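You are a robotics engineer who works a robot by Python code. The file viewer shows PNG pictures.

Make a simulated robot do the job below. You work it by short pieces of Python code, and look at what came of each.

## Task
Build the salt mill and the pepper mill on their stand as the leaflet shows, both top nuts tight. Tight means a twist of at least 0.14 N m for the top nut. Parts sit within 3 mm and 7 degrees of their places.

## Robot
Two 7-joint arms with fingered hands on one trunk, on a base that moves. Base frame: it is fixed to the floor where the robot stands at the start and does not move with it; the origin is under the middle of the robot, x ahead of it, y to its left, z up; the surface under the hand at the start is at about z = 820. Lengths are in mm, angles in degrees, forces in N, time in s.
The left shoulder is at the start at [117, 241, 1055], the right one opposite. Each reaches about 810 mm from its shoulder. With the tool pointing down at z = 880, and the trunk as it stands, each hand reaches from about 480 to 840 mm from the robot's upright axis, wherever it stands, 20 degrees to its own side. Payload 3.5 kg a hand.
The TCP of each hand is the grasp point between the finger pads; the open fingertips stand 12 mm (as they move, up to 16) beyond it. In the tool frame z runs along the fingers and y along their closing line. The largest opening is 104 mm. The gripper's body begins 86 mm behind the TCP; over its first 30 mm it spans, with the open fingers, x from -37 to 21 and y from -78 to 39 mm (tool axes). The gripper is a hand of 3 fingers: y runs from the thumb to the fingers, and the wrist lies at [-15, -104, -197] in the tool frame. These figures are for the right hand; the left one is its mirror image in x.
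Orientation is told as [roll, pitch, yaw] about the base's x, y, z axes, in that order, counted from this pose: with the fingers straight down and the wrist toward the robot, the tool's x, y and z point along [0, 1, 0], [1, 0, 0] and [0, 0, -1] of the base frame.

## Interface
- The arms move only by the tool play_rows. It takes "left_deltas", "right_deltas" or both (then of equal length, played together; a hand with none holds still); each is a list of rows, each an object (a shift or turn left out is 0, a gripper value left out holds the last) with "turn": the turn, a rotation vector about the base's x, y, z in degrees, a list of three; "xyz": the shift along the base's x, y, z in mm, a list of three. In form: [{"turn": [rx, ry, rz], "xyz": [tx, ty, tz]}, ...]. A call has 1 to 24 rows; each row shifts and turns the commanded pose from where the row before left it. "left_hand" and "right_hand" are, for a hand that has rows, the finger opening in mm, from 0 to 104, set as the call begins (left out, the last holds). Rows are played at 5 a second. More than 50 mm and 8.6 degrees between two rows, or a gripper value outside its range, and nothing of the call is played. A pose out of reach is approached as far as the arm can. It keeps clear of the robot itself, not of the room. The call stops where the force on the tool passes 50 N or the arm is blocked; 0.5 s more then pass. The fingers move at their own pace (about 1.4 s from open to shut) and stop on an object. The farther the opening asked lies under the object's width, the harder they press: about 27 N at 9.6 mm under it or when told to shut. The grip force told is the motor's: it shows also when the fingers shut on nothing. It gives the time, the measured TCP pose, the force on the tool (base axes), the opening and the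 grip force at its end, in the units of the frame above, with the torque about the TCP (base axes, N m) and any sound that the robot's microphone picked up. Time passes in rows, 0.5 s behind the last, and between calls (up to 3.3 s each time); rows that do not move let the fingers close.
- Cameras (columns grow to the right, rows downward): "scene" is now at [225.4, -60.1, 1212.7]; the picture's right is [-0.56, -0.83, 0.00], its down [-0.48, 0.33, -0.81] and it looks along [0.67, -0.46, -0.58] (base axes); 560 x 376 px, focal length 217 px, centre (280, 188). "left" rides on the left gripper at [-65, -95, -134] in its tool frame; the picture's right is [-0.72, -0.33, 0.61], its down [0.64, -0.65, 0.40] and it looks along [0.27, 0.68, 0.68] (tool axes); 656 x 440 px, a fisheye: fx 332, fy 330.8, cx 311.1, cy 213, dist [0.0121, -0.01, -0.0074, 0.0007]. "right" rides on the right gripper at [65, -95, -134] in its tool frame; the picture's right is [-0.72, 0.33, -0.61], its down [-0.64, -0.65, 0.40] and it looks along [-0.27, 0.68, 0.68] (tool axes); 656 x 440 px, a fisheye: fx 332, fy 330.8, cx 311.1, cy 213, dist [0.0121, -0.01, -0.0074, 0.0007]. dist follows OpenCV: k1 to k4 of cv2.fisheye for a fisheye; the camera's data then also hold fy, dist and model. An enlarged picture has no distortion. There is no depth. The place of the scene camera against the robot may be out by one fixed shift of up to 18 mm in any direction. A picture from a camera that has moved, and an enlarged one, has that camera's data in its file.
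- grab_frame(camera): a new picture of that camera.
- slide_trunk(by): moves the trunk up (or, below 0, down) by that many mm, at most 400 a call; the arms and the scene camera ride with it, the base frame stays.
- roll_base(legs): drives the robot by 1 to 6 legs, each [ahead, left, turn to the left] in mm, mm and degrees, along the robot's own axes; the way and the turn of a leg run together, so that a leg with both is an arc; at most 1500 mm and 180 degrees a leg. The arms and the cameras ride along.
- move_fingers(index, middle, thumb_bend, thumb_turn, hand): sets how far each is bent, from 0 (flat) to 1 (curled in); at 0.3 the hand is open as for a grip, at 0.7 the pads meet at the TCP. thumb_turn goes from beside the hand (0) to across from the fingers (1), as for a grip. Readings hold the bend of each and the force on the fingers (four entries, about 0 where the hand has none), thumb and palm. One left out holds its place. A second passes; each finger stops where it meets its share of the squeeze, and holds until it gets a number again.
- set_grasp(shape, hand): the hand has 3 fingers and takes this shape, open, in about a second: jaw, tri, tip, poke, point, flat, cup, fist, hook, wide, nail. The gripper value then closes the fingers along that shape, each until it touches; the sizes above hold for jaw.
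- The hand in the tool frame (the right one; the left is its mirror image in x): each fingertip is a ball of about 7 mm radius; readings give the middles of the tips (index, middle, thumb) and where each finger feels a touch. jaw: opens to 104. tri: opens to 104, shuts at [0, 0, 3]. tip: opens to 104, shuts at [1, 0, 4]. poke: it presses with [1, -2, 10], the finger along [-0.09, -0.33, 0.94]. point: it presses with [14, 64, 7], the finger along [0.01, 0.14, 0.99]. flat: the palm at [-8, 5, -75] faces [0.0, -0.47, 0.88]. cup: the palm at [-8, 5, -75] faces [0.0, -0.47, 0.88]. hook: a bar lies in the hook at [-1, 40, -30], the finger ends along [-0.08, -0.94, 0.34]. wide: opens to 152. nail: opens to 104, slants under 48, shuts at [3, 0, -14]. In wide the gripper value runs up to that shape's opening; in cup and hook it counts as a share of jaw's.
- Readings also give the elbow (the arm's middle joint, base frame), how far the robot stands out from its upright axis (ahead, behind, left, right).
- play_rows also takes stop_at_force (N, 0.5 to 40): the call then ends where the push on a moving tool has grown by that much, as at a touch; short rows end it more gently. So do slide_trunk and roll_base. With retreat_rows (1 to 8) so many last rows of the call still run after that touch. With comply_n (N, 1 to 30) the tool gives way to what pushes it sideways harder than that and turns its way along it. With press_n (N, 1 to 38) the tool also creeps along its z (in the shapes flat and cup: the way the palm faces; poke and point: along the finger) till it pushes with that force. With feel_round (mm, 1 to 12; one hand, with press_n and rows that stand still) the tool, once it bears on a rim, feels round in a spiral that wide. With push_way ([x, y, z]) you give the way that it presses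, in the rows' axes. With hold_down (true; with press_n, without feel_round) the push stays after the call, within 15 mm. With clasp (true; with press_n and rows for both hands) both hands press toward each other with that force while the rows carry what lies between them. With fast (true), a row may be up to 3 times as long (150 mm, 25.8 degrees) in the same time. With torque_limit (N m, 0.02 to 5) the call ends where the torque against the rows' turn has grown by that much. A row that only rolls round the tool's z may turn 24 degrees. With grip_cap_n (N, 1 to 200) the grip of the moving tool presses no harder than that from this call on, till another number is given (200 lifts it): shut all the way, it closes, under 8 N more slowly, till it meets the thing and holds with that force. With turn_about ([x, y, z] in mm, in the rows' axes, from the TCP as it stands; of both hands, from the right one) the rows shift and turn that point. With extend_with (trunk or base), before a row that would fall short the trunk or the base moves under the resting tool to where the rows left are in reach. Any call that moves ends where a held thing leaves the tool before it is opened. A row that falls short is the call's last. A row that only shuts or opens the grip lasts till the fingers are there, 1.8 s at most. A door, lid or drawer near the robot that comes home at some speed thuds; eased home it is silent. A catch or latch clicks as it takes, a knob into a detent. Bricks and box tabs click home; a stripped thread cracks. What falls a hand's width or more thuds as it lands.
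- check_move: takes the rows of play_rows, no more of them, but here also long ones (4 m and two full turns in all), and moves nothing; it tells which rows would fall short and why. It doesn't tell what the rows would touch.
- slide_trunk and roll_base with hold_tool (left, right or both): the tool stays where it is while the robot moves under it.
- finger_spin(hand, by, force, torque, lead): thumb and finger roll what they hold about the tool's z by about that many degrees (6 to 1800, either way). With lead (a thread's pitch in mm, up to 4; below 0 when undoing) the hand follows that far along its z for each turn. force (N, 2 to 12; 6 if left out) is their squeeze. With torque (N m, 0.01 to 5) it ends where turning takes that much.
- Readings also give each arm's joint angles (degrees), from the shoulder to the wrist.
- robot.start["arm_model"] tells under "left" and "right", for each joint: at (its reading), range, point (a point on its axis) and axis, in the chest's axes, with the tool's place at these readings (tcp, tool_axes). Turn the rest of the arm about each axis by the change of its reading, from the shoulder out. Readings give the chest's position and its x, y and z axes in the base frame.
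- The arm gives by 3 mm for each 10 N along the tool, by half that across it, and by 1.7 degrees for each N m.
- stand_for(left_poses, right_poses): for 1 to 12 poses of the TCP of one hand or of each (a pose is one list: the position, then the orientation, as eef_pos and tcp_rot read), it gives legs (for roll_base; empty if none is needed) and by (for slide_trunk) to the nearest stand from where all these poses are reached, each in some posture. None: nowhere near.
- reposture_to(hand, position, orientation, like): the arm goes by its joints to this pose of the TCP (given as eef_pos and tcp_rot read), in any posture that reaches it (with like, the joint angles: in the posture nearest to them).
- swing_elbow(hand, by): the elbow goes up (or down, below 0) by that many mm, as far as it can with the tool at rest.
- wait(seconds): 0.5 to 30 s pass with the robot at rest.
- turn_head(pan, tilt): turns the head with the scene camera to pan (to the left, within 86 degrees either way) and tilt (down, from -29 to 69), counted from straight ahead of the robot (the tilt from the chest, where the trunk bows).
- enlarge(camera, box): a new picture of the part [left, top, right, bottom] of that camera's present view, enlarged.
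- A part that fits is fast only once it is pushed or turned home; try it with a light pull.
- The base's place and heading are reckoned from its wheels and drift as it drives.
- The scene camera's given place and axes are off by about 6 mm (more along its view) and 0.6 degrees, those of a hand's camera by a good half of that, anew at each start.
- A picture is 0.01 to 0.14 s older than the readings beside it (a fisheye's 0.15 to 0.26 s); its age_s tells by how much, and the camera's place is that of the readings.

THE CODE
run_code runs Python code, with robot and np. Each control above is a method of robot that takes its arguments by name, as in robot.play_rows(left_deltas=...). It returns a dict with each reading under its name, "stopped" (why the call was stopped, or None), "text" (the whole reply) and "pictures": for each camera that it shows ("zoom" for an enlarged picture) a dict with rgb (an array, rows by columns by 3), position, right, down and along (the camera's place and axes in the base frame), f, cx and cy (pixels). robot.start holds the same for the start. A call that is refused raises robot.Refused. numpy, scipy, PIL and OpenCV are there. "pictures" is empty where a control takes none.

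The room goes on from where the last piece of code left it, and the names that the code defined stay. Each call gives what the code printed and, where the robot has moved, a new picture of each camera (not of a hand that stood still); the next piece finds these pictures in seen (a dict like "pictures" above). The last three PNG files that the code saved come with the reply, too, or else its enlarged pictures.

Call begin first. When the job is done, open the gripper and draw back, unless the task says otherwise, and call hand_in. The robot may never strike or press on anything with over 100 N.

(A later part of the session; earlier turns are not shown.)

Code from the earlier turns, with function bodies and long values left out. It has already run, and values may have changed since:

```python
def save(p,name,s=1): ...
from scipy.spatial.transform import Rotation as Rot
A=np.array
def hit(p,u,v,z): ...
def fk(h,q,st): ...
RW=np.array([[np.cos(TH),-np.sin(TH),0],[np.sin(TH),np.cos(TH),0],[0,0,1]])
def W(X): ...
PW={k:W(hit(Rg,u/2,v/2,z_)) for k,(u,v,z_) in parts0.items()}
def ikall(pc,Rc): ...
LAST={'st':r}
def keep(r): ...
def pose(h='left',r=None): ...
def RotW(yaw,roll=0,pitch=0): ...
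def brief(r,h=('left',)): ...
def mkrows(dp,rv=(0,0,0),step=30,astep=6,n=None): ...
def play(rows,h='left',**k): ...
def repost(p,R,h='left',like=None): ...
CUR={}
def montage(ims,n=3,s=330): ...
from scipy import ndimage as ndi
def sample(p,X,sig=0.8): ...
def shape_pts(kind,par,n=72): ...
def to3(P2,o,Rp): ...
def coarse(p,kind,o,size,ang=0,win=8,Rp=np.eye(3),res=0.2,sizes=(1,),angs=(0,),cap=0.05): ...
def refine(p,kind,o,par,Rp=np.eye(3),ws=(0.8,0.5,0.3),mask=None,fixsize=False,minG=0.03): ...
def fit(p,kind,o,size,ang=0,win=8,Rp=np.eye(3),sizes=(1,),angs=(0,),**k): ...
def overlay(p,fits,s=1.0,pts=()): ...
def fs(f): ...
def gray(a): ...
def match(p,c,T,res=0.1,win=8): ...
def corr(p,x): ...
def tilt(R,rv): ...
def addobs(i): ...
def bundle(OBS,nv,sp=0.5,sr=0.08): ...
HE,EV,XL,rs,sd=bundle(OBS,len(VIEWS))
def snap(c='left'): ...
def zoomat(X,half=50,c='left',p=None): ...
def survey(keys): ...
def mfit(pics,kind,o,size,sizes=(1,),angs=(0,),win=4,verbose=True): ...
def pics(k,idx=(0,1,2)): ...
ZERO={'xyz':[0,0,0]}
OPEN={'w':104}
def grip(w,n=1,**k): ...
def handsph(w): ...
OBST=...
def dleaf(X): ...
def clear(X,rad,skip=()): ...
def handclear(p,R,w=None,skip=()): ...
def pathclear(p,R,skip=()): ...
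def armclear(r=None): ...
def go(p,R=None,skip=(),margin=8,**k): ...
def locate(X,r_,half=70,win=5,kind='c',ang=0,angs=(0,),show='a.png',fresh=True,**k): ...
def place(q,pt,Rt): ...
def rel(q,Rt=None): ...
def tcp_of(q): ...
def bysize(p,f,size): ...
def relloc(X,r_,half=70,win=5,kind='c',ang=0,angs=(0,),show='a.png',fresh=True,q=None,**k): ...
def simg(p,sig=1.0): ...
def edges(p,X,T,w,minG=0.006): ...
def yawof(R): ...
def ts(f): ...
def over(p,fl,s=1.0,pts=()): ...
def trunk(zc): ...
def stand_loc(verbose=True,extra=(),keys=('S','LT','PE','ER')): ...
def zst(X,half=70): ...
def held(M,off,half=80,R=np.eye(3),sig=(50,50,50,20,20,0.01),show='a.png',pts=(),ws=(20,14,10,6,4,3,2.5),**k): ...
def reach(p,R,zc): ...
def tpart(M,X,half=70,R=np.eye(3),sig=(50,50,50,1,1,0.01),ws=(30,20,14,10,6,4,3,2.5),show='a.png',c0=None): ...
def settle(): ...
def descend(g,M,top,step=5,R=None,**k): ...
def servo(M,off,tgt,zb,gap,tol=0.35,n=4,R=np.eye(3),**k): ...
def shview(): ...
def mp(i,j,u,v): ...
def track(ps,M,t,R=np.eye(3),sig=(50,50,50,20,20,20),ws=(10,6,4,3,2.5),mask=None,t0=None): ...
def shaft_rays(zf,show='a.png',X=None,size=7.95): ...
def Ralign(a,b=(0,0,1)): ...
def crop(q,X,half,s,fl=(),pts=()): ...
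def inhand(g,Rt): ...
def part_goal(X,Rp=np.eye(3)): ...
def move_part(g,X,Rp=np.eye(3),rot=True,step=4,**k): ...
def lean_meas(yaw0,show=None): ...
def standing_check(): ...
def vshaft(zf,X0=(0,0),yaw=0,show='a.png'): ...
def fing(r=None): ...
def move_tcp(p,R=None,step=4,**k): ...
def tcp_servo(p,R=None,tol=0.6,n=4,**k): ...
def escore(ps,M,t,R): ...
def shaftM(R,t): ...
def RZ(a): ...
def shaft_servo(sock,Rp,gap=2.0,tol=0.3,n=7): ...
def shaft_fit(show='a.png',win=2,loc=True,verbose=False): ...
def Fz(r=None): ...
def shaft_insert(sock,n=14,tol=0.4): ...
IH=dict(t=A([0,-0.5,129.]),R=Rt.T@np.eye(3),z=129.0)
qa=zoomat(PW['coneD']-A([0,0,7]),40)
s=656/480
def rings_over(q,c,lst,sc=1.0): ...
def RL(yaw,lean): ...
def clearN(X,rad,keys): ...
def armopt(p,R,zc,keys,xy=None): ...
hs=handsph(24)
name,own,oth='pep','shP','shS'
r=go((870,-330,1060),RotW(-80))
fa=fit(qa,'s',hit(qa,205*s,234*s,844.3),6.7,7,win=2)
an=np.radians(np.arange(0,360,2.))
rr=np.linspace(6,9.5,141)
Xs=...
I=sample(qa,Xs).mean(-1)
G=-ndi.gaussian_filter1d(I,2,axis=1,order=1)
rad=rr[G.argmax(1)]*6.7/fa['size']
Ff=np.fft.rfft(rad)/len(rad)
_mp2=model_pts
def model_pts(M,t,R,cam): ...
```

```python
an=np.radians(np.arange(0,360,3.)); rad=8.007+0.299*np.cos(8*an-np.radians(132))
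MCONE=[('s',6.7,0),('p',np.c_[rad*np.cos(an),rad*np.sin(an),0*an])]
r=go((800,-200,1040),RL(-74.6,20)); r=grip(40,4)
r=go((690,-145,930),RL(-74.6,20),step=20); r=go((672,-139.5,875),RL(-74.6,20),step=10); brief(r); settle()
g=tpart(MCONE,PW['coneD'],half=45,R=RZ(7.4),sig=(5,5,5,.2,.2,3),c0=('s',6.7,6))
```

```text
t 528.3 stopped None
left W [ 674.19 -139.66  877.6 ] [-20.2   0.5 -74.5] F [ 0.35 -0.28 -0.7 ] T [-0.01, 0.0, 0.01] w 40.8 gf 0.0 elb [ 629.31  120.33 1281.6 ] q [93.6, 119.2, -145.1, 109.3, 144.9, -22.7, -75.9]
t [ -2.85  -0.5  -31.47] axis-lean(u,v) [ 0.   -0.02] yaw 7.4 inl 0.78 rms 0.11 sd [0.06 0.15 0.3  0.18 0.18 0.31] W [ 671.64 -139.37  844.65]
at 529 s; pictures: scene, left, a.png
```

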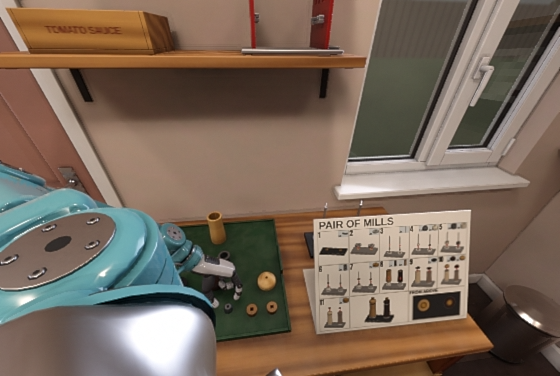

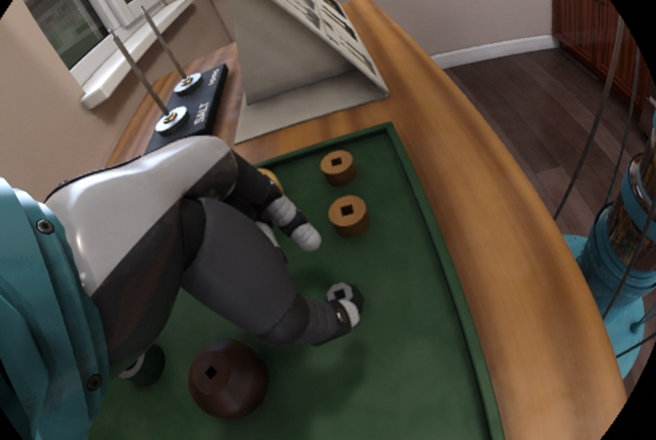

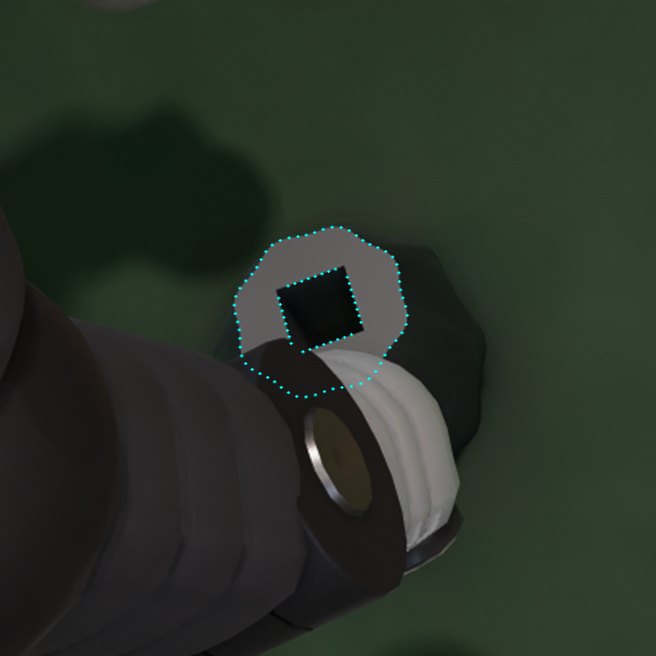

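```python
def center_on(g,M,dtop,tol=0.6,n=5,half=50,yc=-0.3,**k):
    """bring the part's top centre dtop above the middle of the fingertips"""
    for it in range(n):
        Rt=tcp_of(CUR['left'])[1]; want=Rt@A([-0.2,yc,3.7])+A([0,0,dtop]); d=g['t']-want; print('  off',d)
        if np.hypot(*d[:2])<tol and abs(d[2])<0.8: break
        if it==n-1: break
        if d[2]<-8: rows=mkrows((d[0],d[1],d[2]*0.4),step=5)+mkrows((0,0,d[2]*0.6+1),step=3)
        else: rows=mkrows(d*0.8,step=1.5)
        p0=tcp_of(CUR['left'])[0]; r=play(rows,stop_at_force=3); settle()
        g=tpart(M,g['W'],half=half,R=g['R'],**k)
        if g['inl']<0.3: raise RuntimeError('lost part')
    return g
g=center_on(g,MCONE,8.3,sig=(5,5,5,.2,.2,3),c0=('s',6.7,3)); fing()
def grasp_check(g,M,cap,lift=5,wait=5,half=50,sig=(3,3,3,5,5,8),c0=('s',6.7,3)):
    r=grip(0,1,grip_cap_n=cap); settle(); fing(); OPEN['w']=LAST['st']['left_grip_width']+3
    g=tpart(M,g['W'],half=half,R=g['R'],sig=sig,c0=c0,show=None)
    play(mkrows((0,0,lift),step=2)); settle(); fing()
    g=tpart(M,tcp_of(snap())[0]+g['t'],half=half,R=g['R'],sig=sig,ws=(14,10,6,4,3,2.5),show=None)
    if wait:
        keep(robot.wait(seconds=wait)); fing()
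    g=tpart(M,tcp_of(snap())[0]+g['t'],half=half,R=g['R'],sig=sig,ws=(14,10,6,4,3,2.5))
    return g
g=grasp_check(g,MCONE,6)
```

```text
off [ -1.35  -0.43 -36.36]
t [-0.81 -0.19  4.45] axis-lean(u,v) [-0.02  0.01] yaw 7.3 inl 1.00 rms 0.12 sd [0.05 0.12 0.2  0.15 0.16 0.26] W [ 671.75 -139.    844.9 ]
  off [ 0.67 -0.11 -0.44]
t [-0.92  0.15  3.63] axis-lean(u,v) [-0.04 -0.02] yaw 7.4 inl 1.00 rms 0.12 sd [0.05 0.12 0.2  0.16 0.16 0.26] W [ 671.67 -138.66  844.45]
  off [ 0.57  0.23 -1.27]
!! stopped in row 1 (left hand): the force on the tool changed by as much as was asked; the commanded pose now lies on the row's line, as far along as the tool got []
t [-1.67  0.16  4.16] axis-lean(u,v) [ 0.01 -0.01] yaw 7.3 inl 1.00 rms 0.11 sd [0.05 0.12 0.2  0.15 0.16 0.26] W [ 671.38 -139.64  844.35]
  off [-0.18  0.24 -0.73]
w 41.8 gf 0.0 [[-0.3, 26.5, 3.8], [9.1, -2.9, -46.9], [-0.3, -29.0, 2.4]] [0.0, 0.0, 0.1, 0.1, 0.9, 0.1] F [-0.33 -0.48  1.  ]
w 21.5 gf 3.1 [[0.1, 16.6, 4.8], [9.1, -2.8, -53.4], [-0.7, -17.8, 3.2]] [2.8, 0.0, 0.0, 0.0, 2.1, 0.0] F [0.59 0.16 1.6 ]
t [-1.41  0.    4.14] axis-lean(u,v) [-0.13 -0.29] yaw 6.0 inl 0.99 rms 0.15 sd [0.06 0.15 0.25 0.25 0.26 0.27] W [ 671.55 -139.7   844.44]
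w 17.8 gf 3.0 [[0.0, 15.3, 3.2], [9.1, -2.8, -53.4], [-2.1, -16.7, 2.5]] [1.5, 0.0, 0.1, 0.0, 2.6, 0.0] F [-0.57  0.51  1.9 ]
t [-0.88 -1.35 -0.68] axis-lean(u,v) [-3.07 -2.81] yaw 5.6 inl 0.36 rms 0.32 sd [0.13 0.32 0.53 0.55 0.67 0.48] W [ 671.24 -140.12  845.49]
w 17.4 gf 6.0 [[-1.6, 14.3, 2.6], [9.0, -2.0, -58.0], [-1.2, -14.3, 2.8]] [4.9, 0.0, 0.1, 0.1, 5.0, 0.0] F [0.33 0.71 1.5 ]
t [-1.35  0.32 -0.12] axis-lean(u,v) [-0.2  -0.22] yaw 5.2 inl 0.79 rms 0.19 sd [0.08 0.21 0.34 0.33 0.37 0.33] W [ 670.93 -138.53  845.97]
at 545 s; pictures: scene, left, a.png
```

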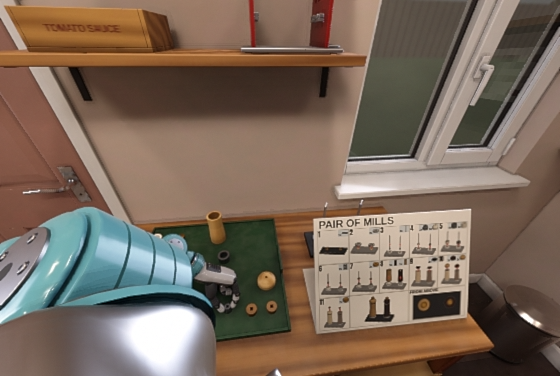

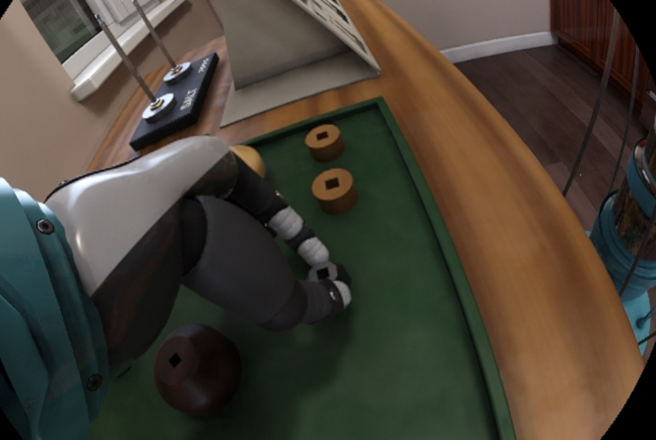

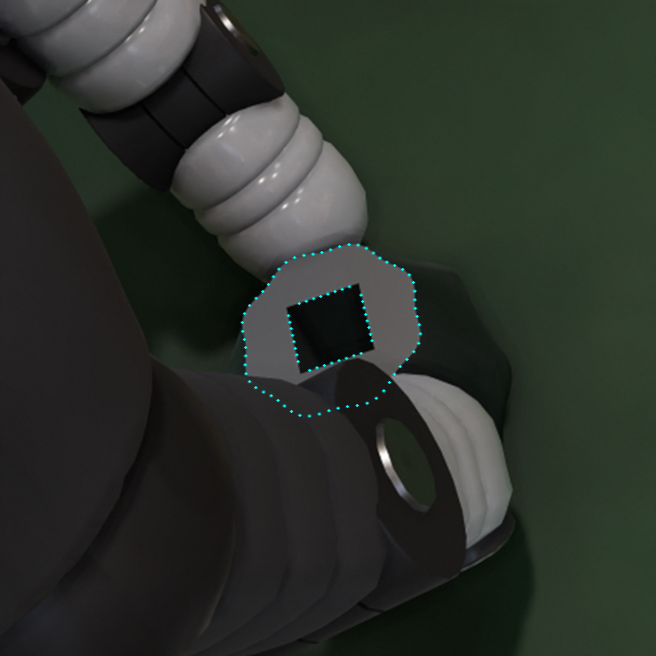

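```python
r=grip(40,6); play(mkrows((0,0,60),step=10)); r=go((700,-150,930),RotW(-74.6)); 
robot.set_grasp(shape='nail',hand='left'); ims=[]
for w in (48,36,24,12):
    r=grip(w,6,grip_cap_n=20); print(w,r['left_grip_width'],r['left_fingertips'])
    p=snap(); ims.append(zoomat(tcp_of(p)[0],70)['rgb'])
    if w==24: snap('scene'); zs=zoomat(pose()[0]+A([0,0,0]),31,'scene')
save(montage(ims,4,380),'a.png'); save(zs,'b.png',1.5)
```

```text
48 47.8 [[-0.7, 31.1, -13.9], [8.8, -3.6, -47.3], [-1.0, -31.9, -13.2]]
36 36.4 [[-1.3, 24.8, -13.2], [8.8, -3.6, -47.3], [-0.9, -26.7, -15.4]]
24 23.8 [[-1.8, 19.2, -13.8], [8.8, -3.6, -47.3], [-1.8, -20.2, -14.7]]
12 11.4 [[-2.9, 13.3, -13.7], [8.8, -3.6, -47.3], [-3.0, -14.0, -15.2]]
at 560 s; pictures: scene, left, a.png, b.png
```

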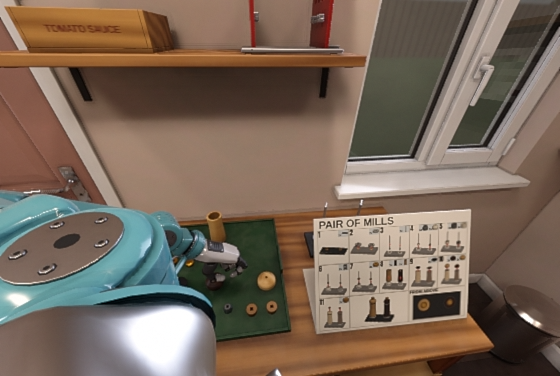

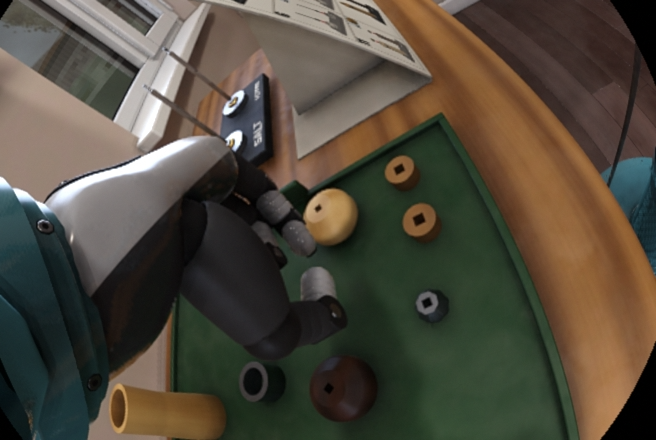

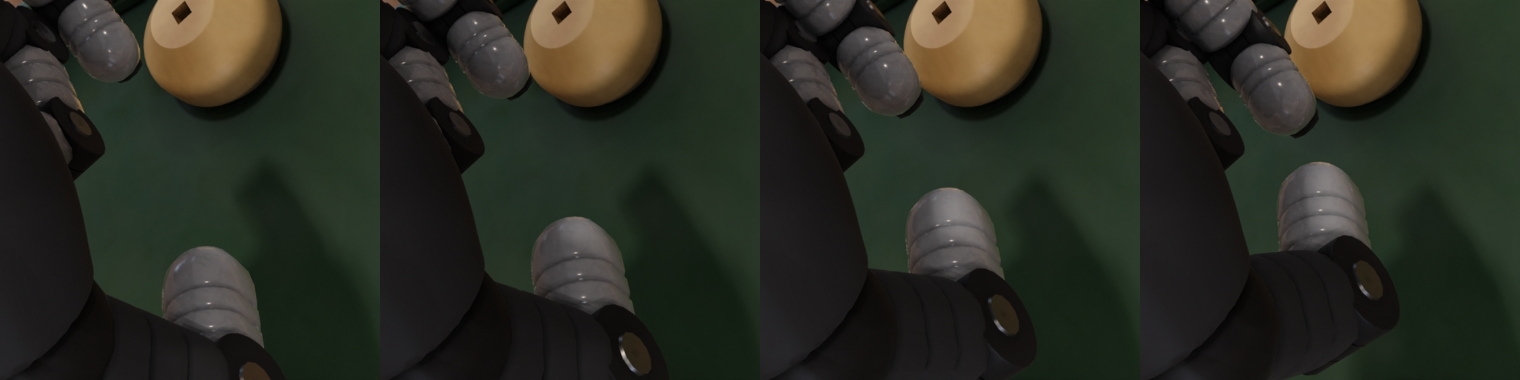

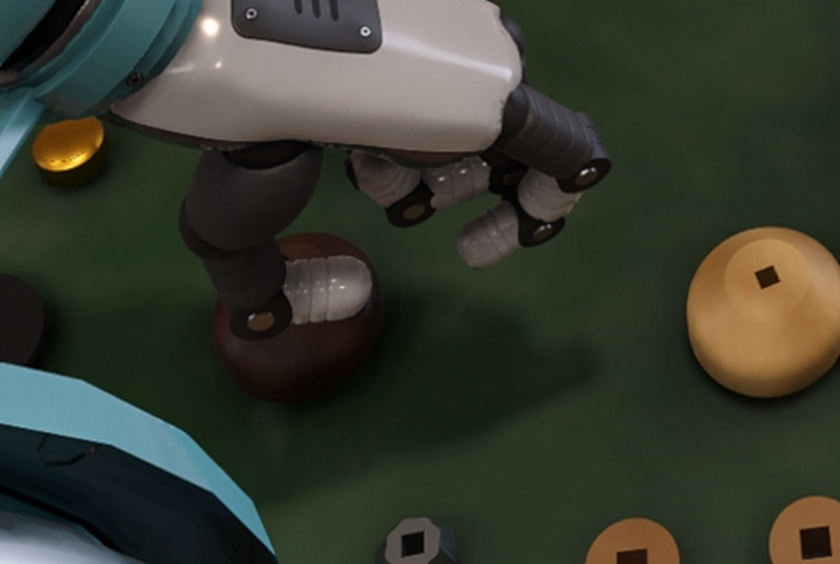

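```python
robot.set_grasp(shape='tip',hand='left'); r=grip(38,7,grip_cap_n=20)
r=go((672,-139.5,870),RL(-76.5,20),step=12); settle()
g=tpart(MCONE,PW['coneD'],half=45,R=RZ(5.3),sig=(5,5,5,.2,.2,3),c0=('s',6.7,6))
g=center_on(g,MCONE,7.4,sig=(5,5,5,.2,.2,3),c0=('s',6.7,3)); fing()
def grasp_check(g,M,cap,lift=5,wait=5,half=50,sig=(3,3,3,5,5,8),c0=('s',6.7,3)):
    r=grip(0,1,grip_cap_n=cap)
    for k in range(8):
        r=settle()
        if r['left_gripper_force']>cap*0.88: break
    fing(); OPEN['w']=LAST['st']['left_grip_width']+3
    g=tpart(M,g['W'],half=half,R=g['R'],sig=sig,c0=c0,show=None)
    play(mkrows((0,0,lift),step=2)); settle(); fing()
    g=tpart(M,tcp_of(snap())[0]+g['t'],half=half,R=g['R'],sig=sig,ws=(14,10,6,4,3,2.5),show=None)
    if wait:
        keep(robot.wait(seconds=wait)); fing()
    g=tpart(M,tcp_of(snap())[0]+g['t'],half=half,R=g['R'],sig=sig,ws=(14,10,6,4,3,2.5))
    return g
g=grasp_check(g,MCONE,9)
```

```text
t [ -3.16   0.49 -24.59] axis-lean(u,v) [-0.02  0.  ] yaw 5.2 inl 0.83 rms 0.13 sd [0.05 0.14 0.27 0.17 0.18 0.29] W [ 671.1  -139.    845.59]
  off [ -1.7    0.54 -28.57]
t [-1.7  -1.03  3.1 ] axis-lean(u,v) [-0.02  0.06] yaw 5.1 inl 1.00 rms 0.13 sd [0.05 0.13 0.2  0.16 0.16 0.26] W [ 670.69 -138.36  844.93]
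  off [-0.22 -0.99 -0.89]
t [-1.62 -0.05  3.99] axis-lean(u,v) [0.   0.06] yaw 5.2 inl 1.00 rms 0.12 sd [0.05 0.12 0.2  0.16 0.16 0.26] W [ 671.79 -137.87  844.34]
  off [-0.14 -0.01 -0.  ]
w 37.9 gf 0.0 [[0.8, 27.3, 3.4], [8.8, -3.6, -47.3], [-0.1, -27.4, 3.1]] [0.1, 0.0, 0.0, 0.0, 0.1, 0.0] F [-0.25  0.54  1.  ]
w 18.9 gf 8.7 [[-1.0, 15.0, 3.6], [8.4, -3.2, -57.0], [0.1, -17.7, 3.1]] [7.0, 0.0, 0.0, 0.0, 7.3, 0.0] F [0.33 0.48 0.7 ]
t [-1.87  0.94  3.63] axis-lean(u,v) [-0.17 -0.03] yaw 4.2 inl 0.98 rms 0.15 sd [0.06 0.15 0.25 0.26 0.26 0.27] W [ 671.54 -136.81  844.34]
w 17.1 gf 9.1 [[-1.3, 12.5, 2.7], [8.0, -2.6, -59.4], [0.5, -15.7, 2.4]] [6.7, 0.0, 0.0, 0.1, 6.1, 0.0] F [-0.06 -0.58  1.6 ]
t [-3.1   2.56  7.17] axis-lean(u,v) [14.14 -6.38] yaw 11.3 inl 0.24 rms 0.39 sd [0.22 0.52 0.86 0.54 0.53 0.79] W [ 668.84 -136.11  853.09]
w 17.1 gf 8.6 [[-1.3, 12.5, 2.7], [8.0, -2.6, -59.4], [0.5, -15.7, 2.4]] [6.6, 0.0, 0.0, 0.0, 6.2, 0.0] F [0.32 0.26 2.6 ]
t [-3.84  4.8  11.47] axis-lean(u,v) [ 20.83 -12.16] yaw 12.1 inl 0.20 rms 0.34 sd [0.28 0.63 1.06 0.45 0.44 0.7 ] W [ 667.96 -133.82  857.4 ]
at 580 s; pictures: scene, left, a.png
```

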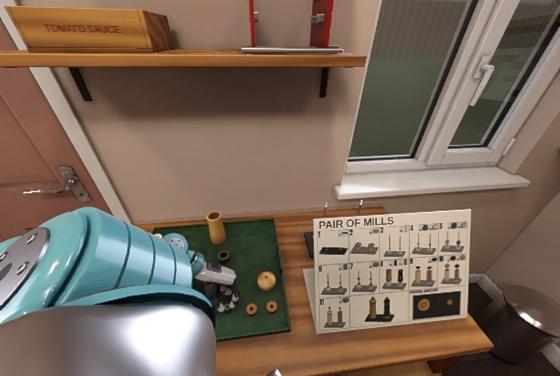

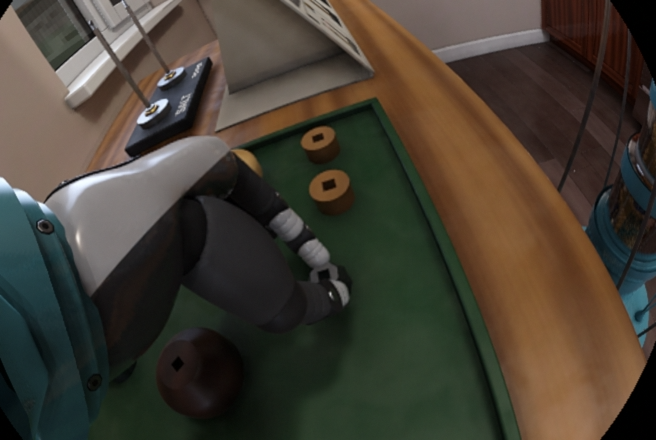

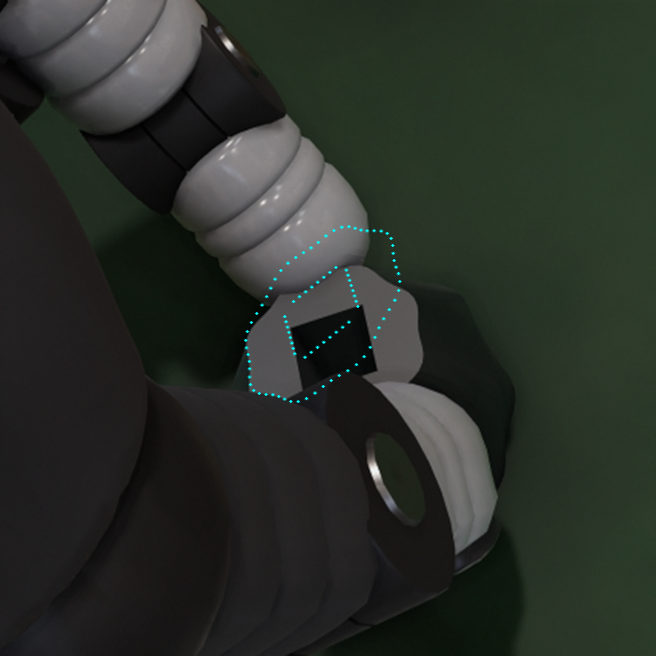

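```python
r=grip(38,6,grip_cap_n=20); play(mkrows((0,0,40),step=10)); r=go((675,-140,890),RotW(-78))
robot.set_grasp(shape='nail',hand='left'); r=grip(36,7); fing()
r=go((673,-138,850),RotW(-78),step=8,margin=0,skip=('coneD',)); settle()
g=tpart(MCONE,PW['coneD']+A([0,2,0]),half=45,R=RZ(4.2),sig=(5,5,5,.2,.2,3),c0=('s',6.7,6))
def center_on(g,M,dtop,tol=0.6,n=5,half=50,tip=(-0.2,-0.3,3.7),**k):
    for it in range(n):
        Rt=tcp_of(CUR['left'])[1]; want=Rt@A(tip)+A([0,0,dtop]); d=g['t']-want; print('  off',d)
        if np.hypot(*d[:2])<tol and abs(d[2])<0.8: break
        if it==n-1: break
        if d[2]<-8: rows=mkrows((d[0],d[1],d[2]*0.4),step=5)+mkrows((0,0,d[2]*0.6+1),step=3)
        else: rows=mkrows(d*0.8,step=1.5)
        r=play(rows,stop_at_force=3); settle()
        g=tpart(M,g['W'],half=half,R=g['R'],**k)
        if g['inl']<0.3: raise RuntimeError('lost part')
    return g
g=center_on(g,MCONE,6,tip=(-1.8,-0.5,-14.3),sig=(5,5,5,.2,.2,3),c0=('s',6.7,3)); fing()
r=play(mkrows((0,0,-6),step=0.6),stop_at_force=2.5); settle(); fing()
g=tpart(MCONE,g['W'],half=50,R=g['R'],sig=(5,5,5,.2,.2,3),c0=('s',6.7,3))
```

```text
w 35.9 gf 0.0 [[-2.0, 25.7, -13.8], [8.8, -3.8, -47.2], [-1.0, -25.5, -14.7]] [0.0, 0.0, 0.0, 0.0, 0.1, 0.0] F [-0.58  0.06 -0.5 ]
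t [-4.53 -0.93 -5.69] axis-lean(u,v) [ 0.   -0.01] yaw 2.8 inl 0.98 rms 0.22 sd [0.11 0.12 0.2  0.15 0.15 0.27] W [ 670.49 -138.32  844.7 ]
  off [ -2.74  -1.01 -26.  ]
t [-2.54  0.09 19.21] axis-lean(u,v) [0.01 0.02] yaw 2.8 inl 0.95 rms 0.34 sd [0.13 0.13 0.19 0.14 0.14 0.31] W [ 670.14 -137.83  843.83]
  off [-0.72  0.   -1.09]
t [-1.55  0.06 20.24] axis-lean(u,v) [-0.02 -0.03] yaw 2.7 inl 0.91 rms 0.35 sd [0.14 0.14 0.2  0.14 0.15 0.32] W [ 670.04 -138.65  843.51]
  off [ 0.28 -0.02 -0.07]
w 35.9 gf 0.0 [[-2.0, 25.7, -13.8], [8.8, -3.8, -47.2], [-1.0, -25.5, -14.7]] [0.1, 0.0, 0.0, 0.1, 0.0, 0.0] F [-1.14 -0.64 -0.6 ]
!! stopped in row 9 (left hand): the force on the tool changed by as much as was asked; the commanded pose now lies on the row's line, as far along as the tool got []
w 35.9 gf 0.1 [[-0.9, 25.8, -13.9], [8.8, -3.8, -47.2], [-1.0, -25.5, -14.7]] [1.4, 0.0, 0.0, 0.1, 0.0, 0.0] F [0.  0.  1.3]
t [-1.51  0.82 22.67] axis-lean(u,v) [-0.01  0.03] yaw 2.9 inl 0.84 rms 0.34 sd [0.13 0.14 0.19 0.14 0.15 0.32] W [ 669.98 -138.55  844.89]
at 600 s; pictures: scene, left, a.png
```

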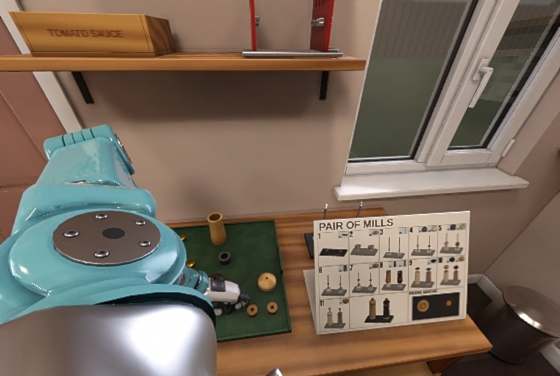

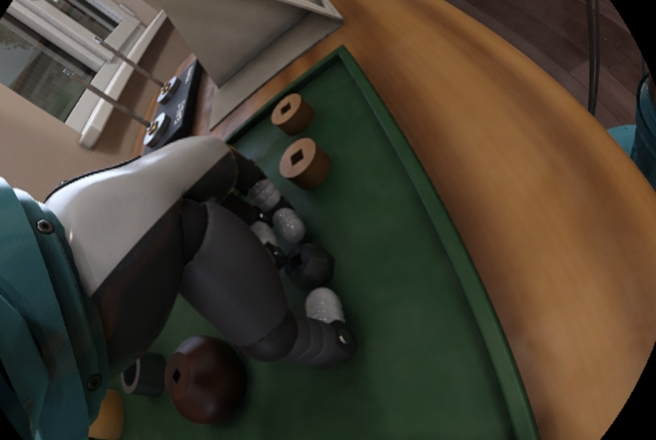

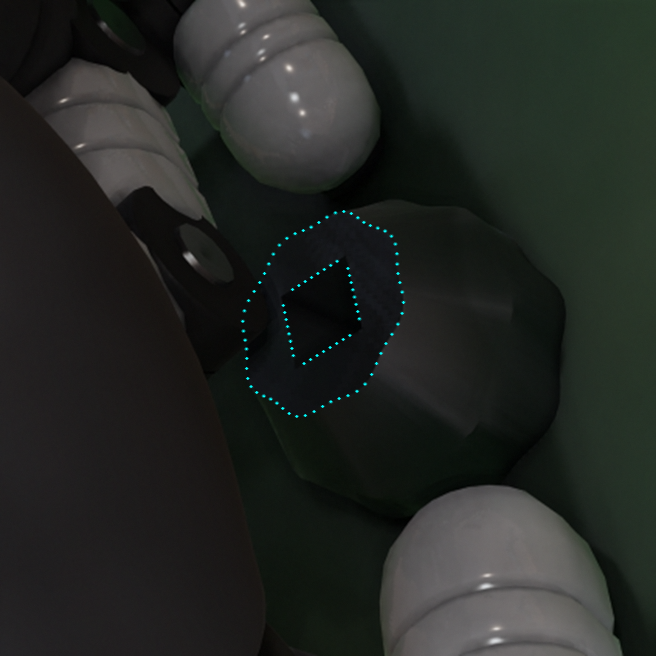

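```python
r=keep(robot.play_rows(left_deltas=[ZERO]*5,press_n=3)); fing()
r=keep(robot.play_rows(left_deltas=[ZERO]*12,left_hand=0,grip_cap_n=5,press_n=3)); brief(r); fing()
for k in range(5):
    if LAST['st']['left_gripper_force']>4.4: break
    settle()
fing(); OPEN['w']=26
g=tpart(MCONE,g['W'],half=50,R=g['R'],sig=(3,3,3,5,5,8),c0=('s',6.7,3),show='b.png')
play(mkrows((0,0,10),step=4)); settle(); fing()
g=tpart(MCONE,tcp_of(snap())[0]+g['t'],half=50,R=g['R'],sig=(3,3,3,5,5,8),ws=(14,10,6,4,3,2.5))
```

```text
w 35.9 gf 0.1 [[-0.9, 25.8, -13.9], [8.8, -3.8, -47.2], [-1.0, -25.5, -14.7]] [3.6, 0.0, 0.0, 0.1, 0.0, 0.1] F [ 0.31 -0.19  3.3 ]
t 604.4 stopped None
left W [ 670.2  -138.21  821.7 ] [ -0.2   0.1 -78. ] F [ 0.71 -0.11  3.4 ] T [-0.04, 0.05, 0.02] w 19.5 gf 4.6 elb [ 714.87   27.94 1285.3 ] q [64.6, 92.7, -145.4, 112.5, -75.2, -30.0, 141.7]
w 19.5 gf 4.6 [[-3.5, 16.3, -14.2], [9.0, -3.8, -56.3], [-2.9, -18.4, -15.2]] [8.2, 0.0, 0.0, 0.0, 6.0, 0.1] F [ 0.71 -0.11  3.4 ]
w 19.5 gf 4.6 [[-3.5, 16.3, -14.2], [9.0, -3.8, -56.3], [-2.9, -18.4, -15.2]] [8.2, 0.0, 0.0, 0.0, 6.0, 0.1] F [ 0.71 -0.11  3.4 ]
t [-2.04  0.46 23.43] axis-lean(u,v) [-0.08 -0.07] yaw 3.7 inl 0.89 rms 0.33 sd [0.16 0.16 0.22 0.21 0.21 0.33] W [ 669.47 -137.41  844.58]
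w 19.3 gf 4.9 [[-1.8, 17.2, -13.7], [9.0, -3.5, -57.2], [-1.6, -18.5, -14.3]] [5.1, 0.0, 0.0, 0.0, 5.1, 0.0] F [ 0.18  0.08 -0.1 ]
t [-1.79  0.11 22.92] axis-lean(u,v) [-0.38 -0.79] yaw 3.0 inl 0.93 rms 0.33 sd [0.16 0.16 0.22 0.2  0.21 0.32] W [ 668.54 -136.86  853.4 ]
at 606 s; pictures: scene, left, b.png, a.png
```

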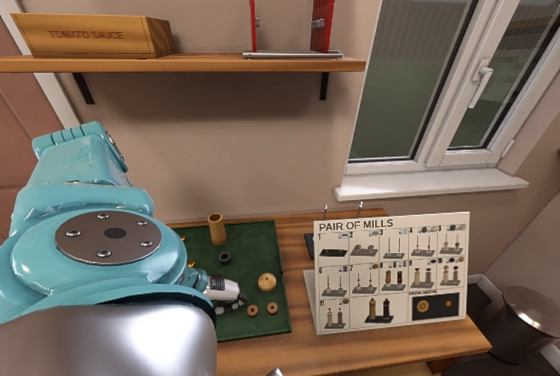

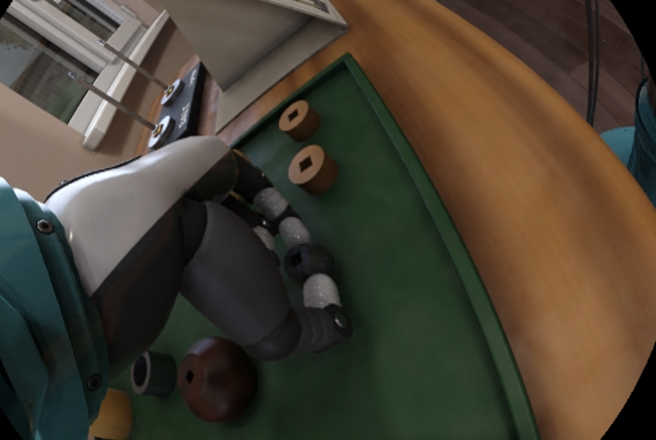

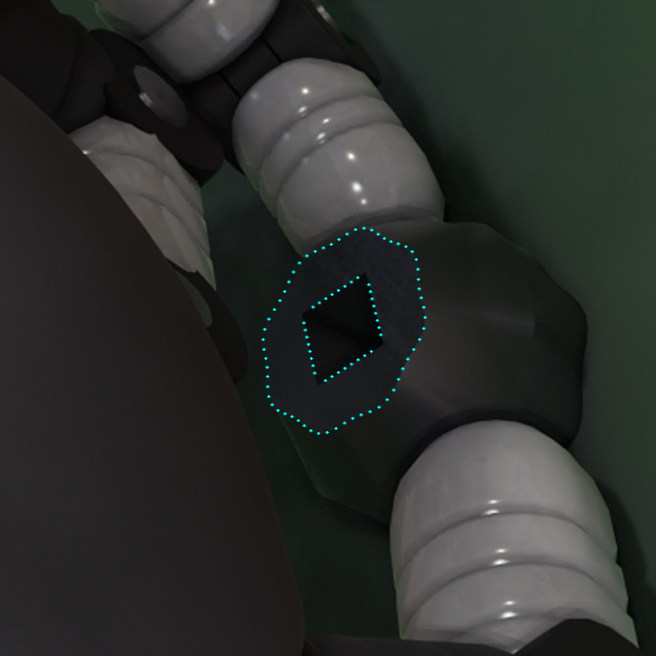

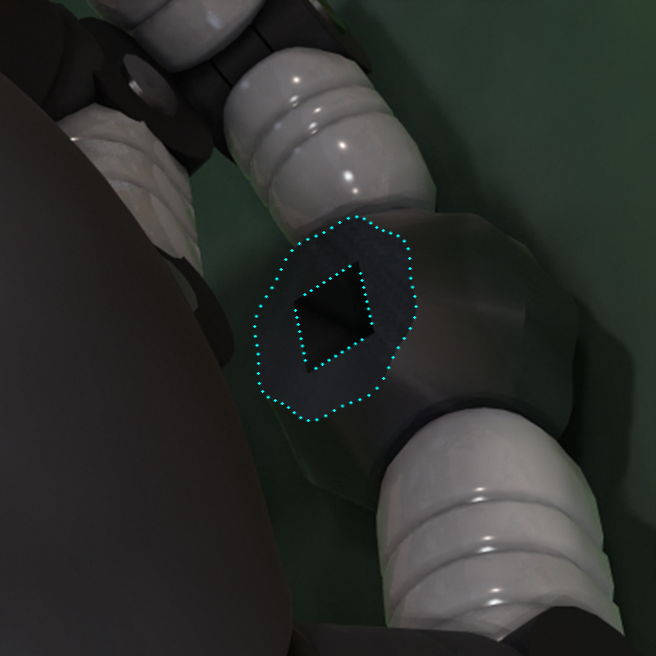

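```python
keep(robot.wait(seconds=10)); fing()
g=tpart(MCONE,tcp_of(snap())[0]+g['t'],half=50,R=g['R'],sig=(3,3,3,5,5,8),ws=(14,10,6,4,3,2.5))
```

```text
w 19.5 gf 4.8 [[-2.9, 16.8, -13.9], [9.0, -3.5, -57.2], [-1.6, -18.5, -14.3]] [5.3, 0.0, 0.0, 0.1, 5.3, 0.0] F [-0.05 -0.36 -0.7 ]
t [-1.62  0.42 23.02] axis-lean(u,v) [-0.23 -1.11] yaw 1.1 inl 0.91 rms 0.33 sd [0.16 0.16 0.22 0.2  0.21 0.32] W [ 668.71 -136.55  853.49]
at 616 s; pictures: scene, a.png
```

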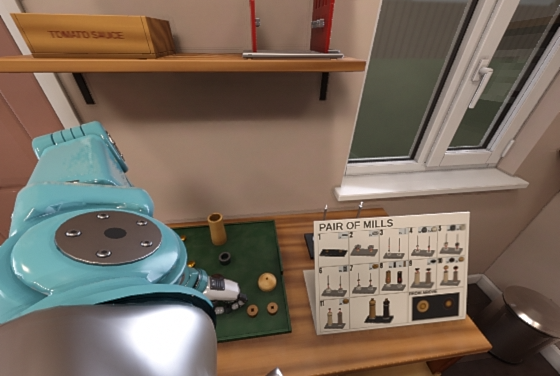

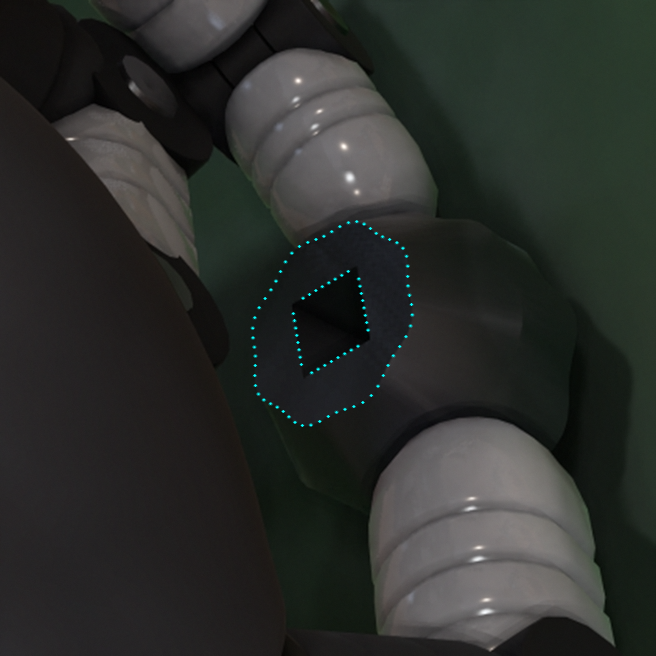

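```python
_hs=handsph; OPEN['shape']='nail'
def handsph(w):
    S=_hs(w)
    if OPEN['shape']=='nail':
        y=w/2+7; S=S[(S[:,2]<-44)]; E=[]
        def cap(a,b,r0,r1,n=5):
            for t in np.linspace(0,1,n): E.append(list(A(a)*(1-t)+A(b)*t)+[r0*(1-t)+r1*t])
        cap((-2,y,-14),(-4,y+20,-24),7.5,9); cap((-4,y+20,-24),(-8,y+36,-48),9,11); cap((-2,-y,-14),(0,-y-26,-15),8,10); cap((0,-y-26,-15),(0,-y-28,-45),10,14); cap((9,10,-36),(9,30,-42),9,9)
        S=np.vstack([S,E])
    return S
def set_held(g):
    Rt=tcp_of(CUR['left'])[1]; IH.clear(); IH.update(t=Rt.T@g['t'],R=Rt.T@g['R'])
set_held(g); OBST.pop('coneD')
play(mkrows((0,0,60),step=10)); r=go((730,-170,980),RotW(-80),step=20); brief(r)
r=go((860,-280,1045),RotW(-80),step=20); brief(r); fing()
r=trunk(1140); brief(r)
r=go((880,-480,1045),step=20); r=go((881,-576,1035),RotW(-79),step=15); brief(r); print(armclear()); fing()
```

```text
t 619.3 stopped None
left W [ 730.67 -168.49  978.7 ] [  0.2  -0.2 -79.8] F [ 0.7  -0.56 -0.9 ] T [-0.01, -0.01, -0.01] w 18.3 gf 4.9 elb [ 635.34  107.15 1380.8 ] q [58.3, 122.9, -103.1, 127.8, -64.8, 9.9, 134.1]
t 621.9 stopped None
left W [ 858.02 -280.24 1044.5 ] [  0.2   0.3 -80.1] F [ 0.42  0.53 -0.6 ] T [-0.02, 0.01, 0.01] w 18.3 gf 4.8 elb [ 706.94   42.33 1335.  ] q [55.5, 102.9, -71.5, 102.0, -67.3, 36.2, 149.7]
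w 18.3 gf 4.8 [[-2.9, 16.8, -13.9], [9.0, -3.5, -57.2], [-1.7, -18.7, -14.3]] [5.2, 0.0, 0.0, 0.0, 5.2, 0.0] F [ 0.42  0.53 -0.6 ]
t 625.0 stopped None
left W [ 857.63 -280.09 1044.9 ] [  0.3   0.3 -80.1] F [ 0.12 -0.5   0.2 ] T [0.04, -0.02, 0.03] w 18.3 gf 4.5 elb [ 679.78   42.14 1215.2 ] q [66.8, 116.1, -50.3, 106.1, -58.8, 60.3, 153.7]
arm clearance 34 leaf
t 629.6 stopped None
left W [ 881.73 -576.92 1038.1 ] [  0.2   0.1 -79.1] F [-0.11  0.94  0.5 ] T [0.04, 0.0, -0.02] w 18.8 gf 5.0 elb [ 758.73 -258.24 1096.7 ] q [83.8, 46.2, -34.6, 67.1, -114.9, 86.2, 169.9]
(np.float64(34.07167895757841), 'leaf')
w 18.8 gf 5.0 [[-2.9, 16.8, -13.9], [9.0, -3.5, -57.2], [-2.2, -18.8, -15.1]] [6.1, 0.0, 0.0, 0.0, 6.1, 0.0] F [-0.11  0.94  0.5 ]
at 630 s; pictures: scene, right, left
```

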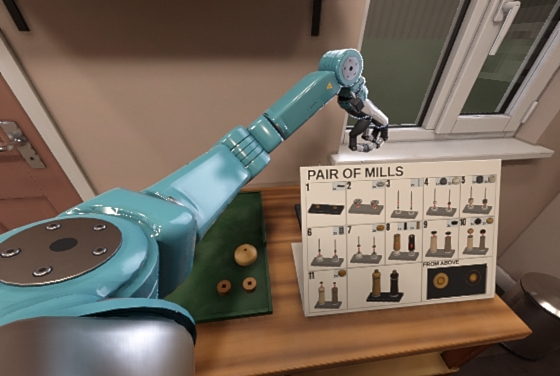

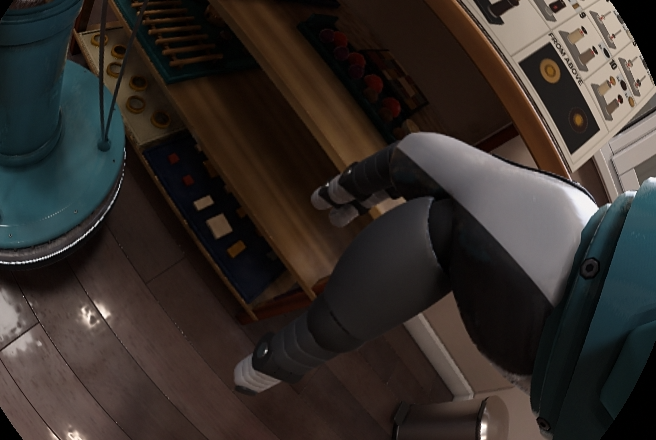

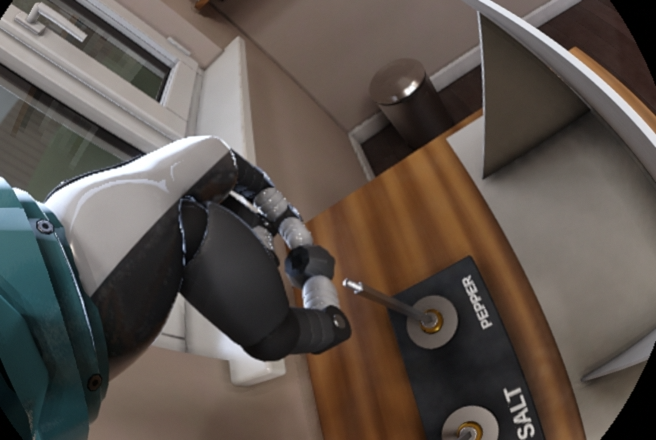

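```python
r=go((880,-480,1048),step=20); r=go((860,-280,1045),RotW(-80),step=25); r=trunk(1310)
r=go((750,-190,985),RotW(-80),step=20); brief(r)
def unflip():
    q=A(LAST['st']['left_joint angles']); 
    if q[5]<0 and abs(q[6])<120: return
    l=q.copy(); l[4]=(q[4]+360)%360-180; l[5]=-q[5]; l[6]=(q[6]+360)%360-180
    r=repost(*pose(),like=l); brief(r)
if abs(r['left_joint angles'][5])<25: unflip(); fing()
```

```text
t 638.4 stopped None
left W [ 751.11 -189.86  985.7 ] [  0.2  -0.1 -80.4] F [-0.08  0.4  -0.3 ] T [0.0, -0.01, -0.01] w 18.1 gf 5.3 elb [ 531.07   45.39 1071.3 ] q [-25.4, 24.6, 56.6, 124.2, -111.3, 90.5, 141.2]
at 638 s; pictures: scene, right, left
```

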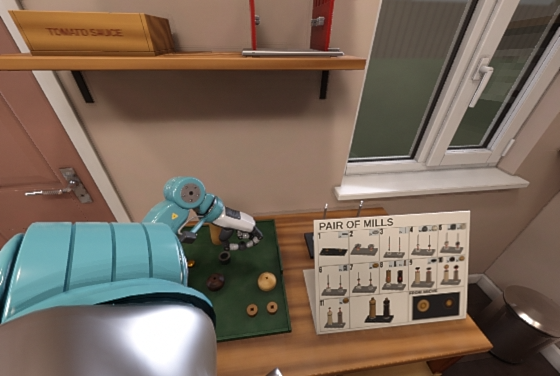

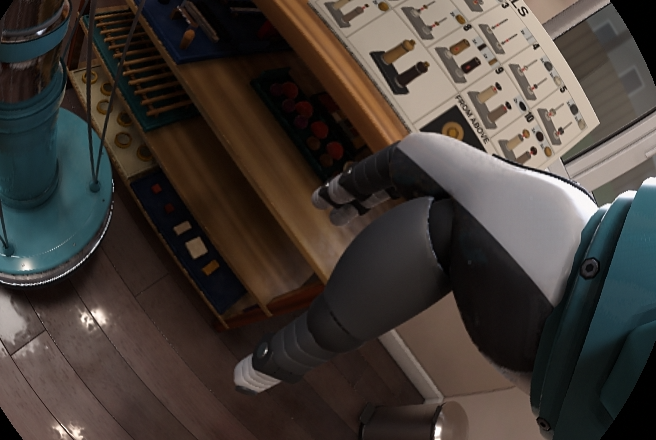

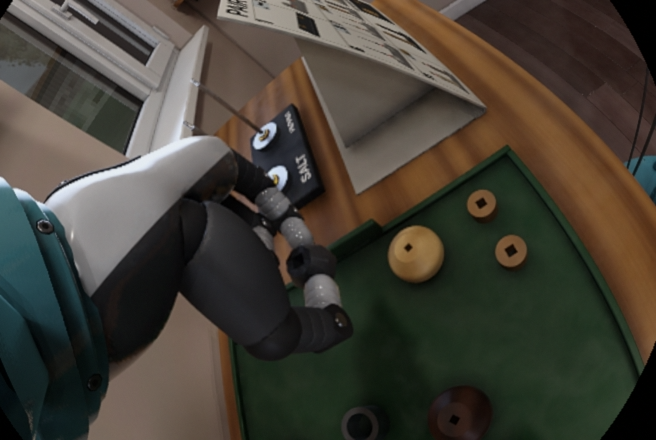

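```python
r=keep(robot.swing_elbow(hand='left',by=320)); brief(r)
if abs(r['left_joint angles'][5])<30: unflip(); fing()
```

```text
t 640.0 stopped None
left W [ 751.92 -189.7   986.1 ] [  0.1  -0.  -80.5] F [ 1.16 -0.12 -1.5 ] T [-0.01, 0.0, -0.02] w 18.0 gf 4.7 elb [ 582.83  136.95 1229.9 ] q [-65.8, 47.9, 55.4, 123.7, -95.1, 48.8, 151.2]
  > left hand out of reach, approached as far as the arm can: row 1
at 640 s; pictures: scene
```

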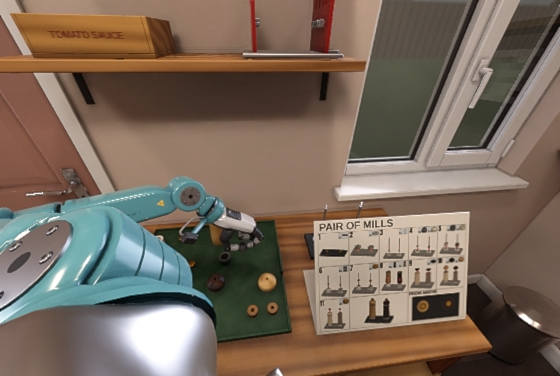

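```python
r=go((860,-290,1045),RotW(-80),step=20); brief(r)
r=keep(robot.swing_elbow(hand='left',by=float(1340-W(r['left_elbow'])[2]))); brief(r)
def fkW(q):
    p,R,pts=fk('left',q,LAST['st']); return W(p),RW.T@Rot.from_matrix(R).as_matrix(),pts@RW
def jclear(q):
    p,R,pts=fkW(q); t=np.linspace(0,1,10)[:,None]; X=np.vstack([pts[1]+(pts[3]-pts[1])*t,pts[3]+(pts[5]-pts[3])*t])
    return min(handclear(p,R),clear(X,np.r_[np.full(10,62),np.linspace(58,45,10)])),p
q=A(r['left_joint angles'])
for q6 in np.linspace(q[5],0,4): 
    qq=q.copy(); qq[5]=q6; print(q6,jclear(qq))
```

```text
t 642.1 stopped None
left W [ 857.68 -291.1  1045.6 ] [  0.1  -0.5 -79.5] F [ 0.14  0.18 -0.5 ] T [0.01, -0.03, -0.01] w 18.0 gf 4.4 elb [ 690.22   42.7  1229.  ] q [-33.8, 70.1, 40.0, 101.7, -91.9, 58.9, 157.5]
t 643.5 stopped None
left W [ 858.14 -290.89 1046.1 ] [  0.1  -0.5 -79.5] F [-0.23 -0.22 -0.7 ] T [0.0, 0.01, 0.03] w 18.0 gf 4.9 elb [ 698.49   44.13 1280.  ] q [-62.7, 77.2, 58.7, 101.9, -83.1, 47.9, 157.0]
  > left hand out of reach, approached as far as the arm can: row 1
47.9 ((np.float64(108.05141463766614), 'shelf'), array([ 858.79, -291.12, 1046.52]))
31.93333333333333 ((np.float64(108.05141463766614), 'shelf'), array([ 890.96, -332.59, 1079.73]))
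15.966666666666665 ((np.float64(108.05141463766614), 'shelf'), array([ 920.25, -362.63, 1125.54]))
0.0 ((np.float64(108.05141463766614), 'shelf'), array([ 944.39, -378.91, 1180.4 ]))
at 643 s; pictures: scene, left
```

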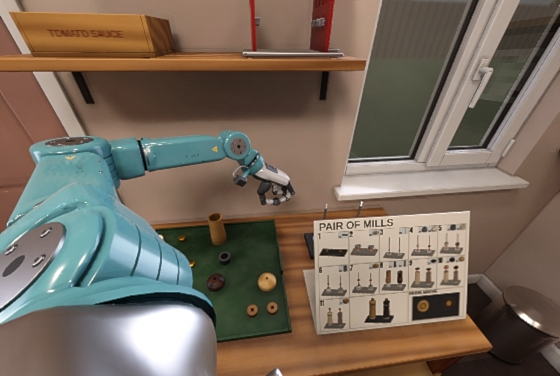

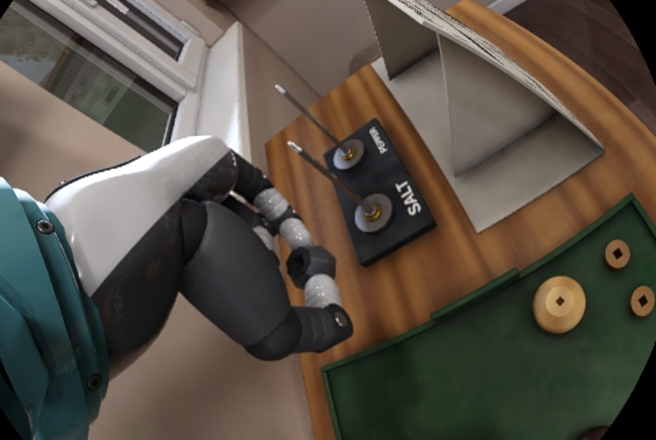

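```python
def iknow(p,R):
    st=LAST['st']; C=RW.T@A(st['chest axes']).T; c=W(st['chest position']); Q,E,Wr=ikall(C.T@(A(p,float)-c),C.T@R); return Q,E@C.T+c
def jpath(q0,q1):
    out=[jclear(q0+(q1-q0)*t) for t in np.linspace(0,1,21)]
    P=A([o[1] for o in out]); return min(o[0] for o in out),P.min(0),P.max(0)
p0,R0_=pose(); Q,E=iknow(p0,R0_)
m=(Q[:,0]>40)&(Q[:,5]>0); i=np.where(m)[0][np.argmin(abs(E[m,2]-1335))]; qa_=Q[i]
qb_=qa_.copy(); qb_[4]+=180; qb_[5]*=-1; qb_[6]-=180
print(q,qa_,qb_,E[i]); print(jpath(q,qa_)); print(jpath(qa_,qb_)); print(jpath(q,qb_))
```

```text
[-62.7  77.2  58.7 101.9 -83.1  47.9 157. ] [ 98.19   6.58 106.52 102.   118.67  95.49  51.11] [  98.19    6.58  106.52  102.    298.67  -95.49 -128.89] [ 648.3  -354.96 1326.26]
((np.float64(-31.030719925779245), 'shelf'), array([ 646.96, -327.16,  994.92]), array([ 858.79,  156.86, 1504.48]))
((np.float64(-1.7102407081249567), 'wall'), array([ 842.83, -290.83, 1019.74]), array([1053.59,   -0.35, 1181.22]))
((np.float64(-49.33333333333333), 'shelf'), array([ 691.31, -363.07, 1004.33]), array([ 960.77,  142.5 , 1541.92]))
at 643 s; pictures: none, as the robot has not moved
```

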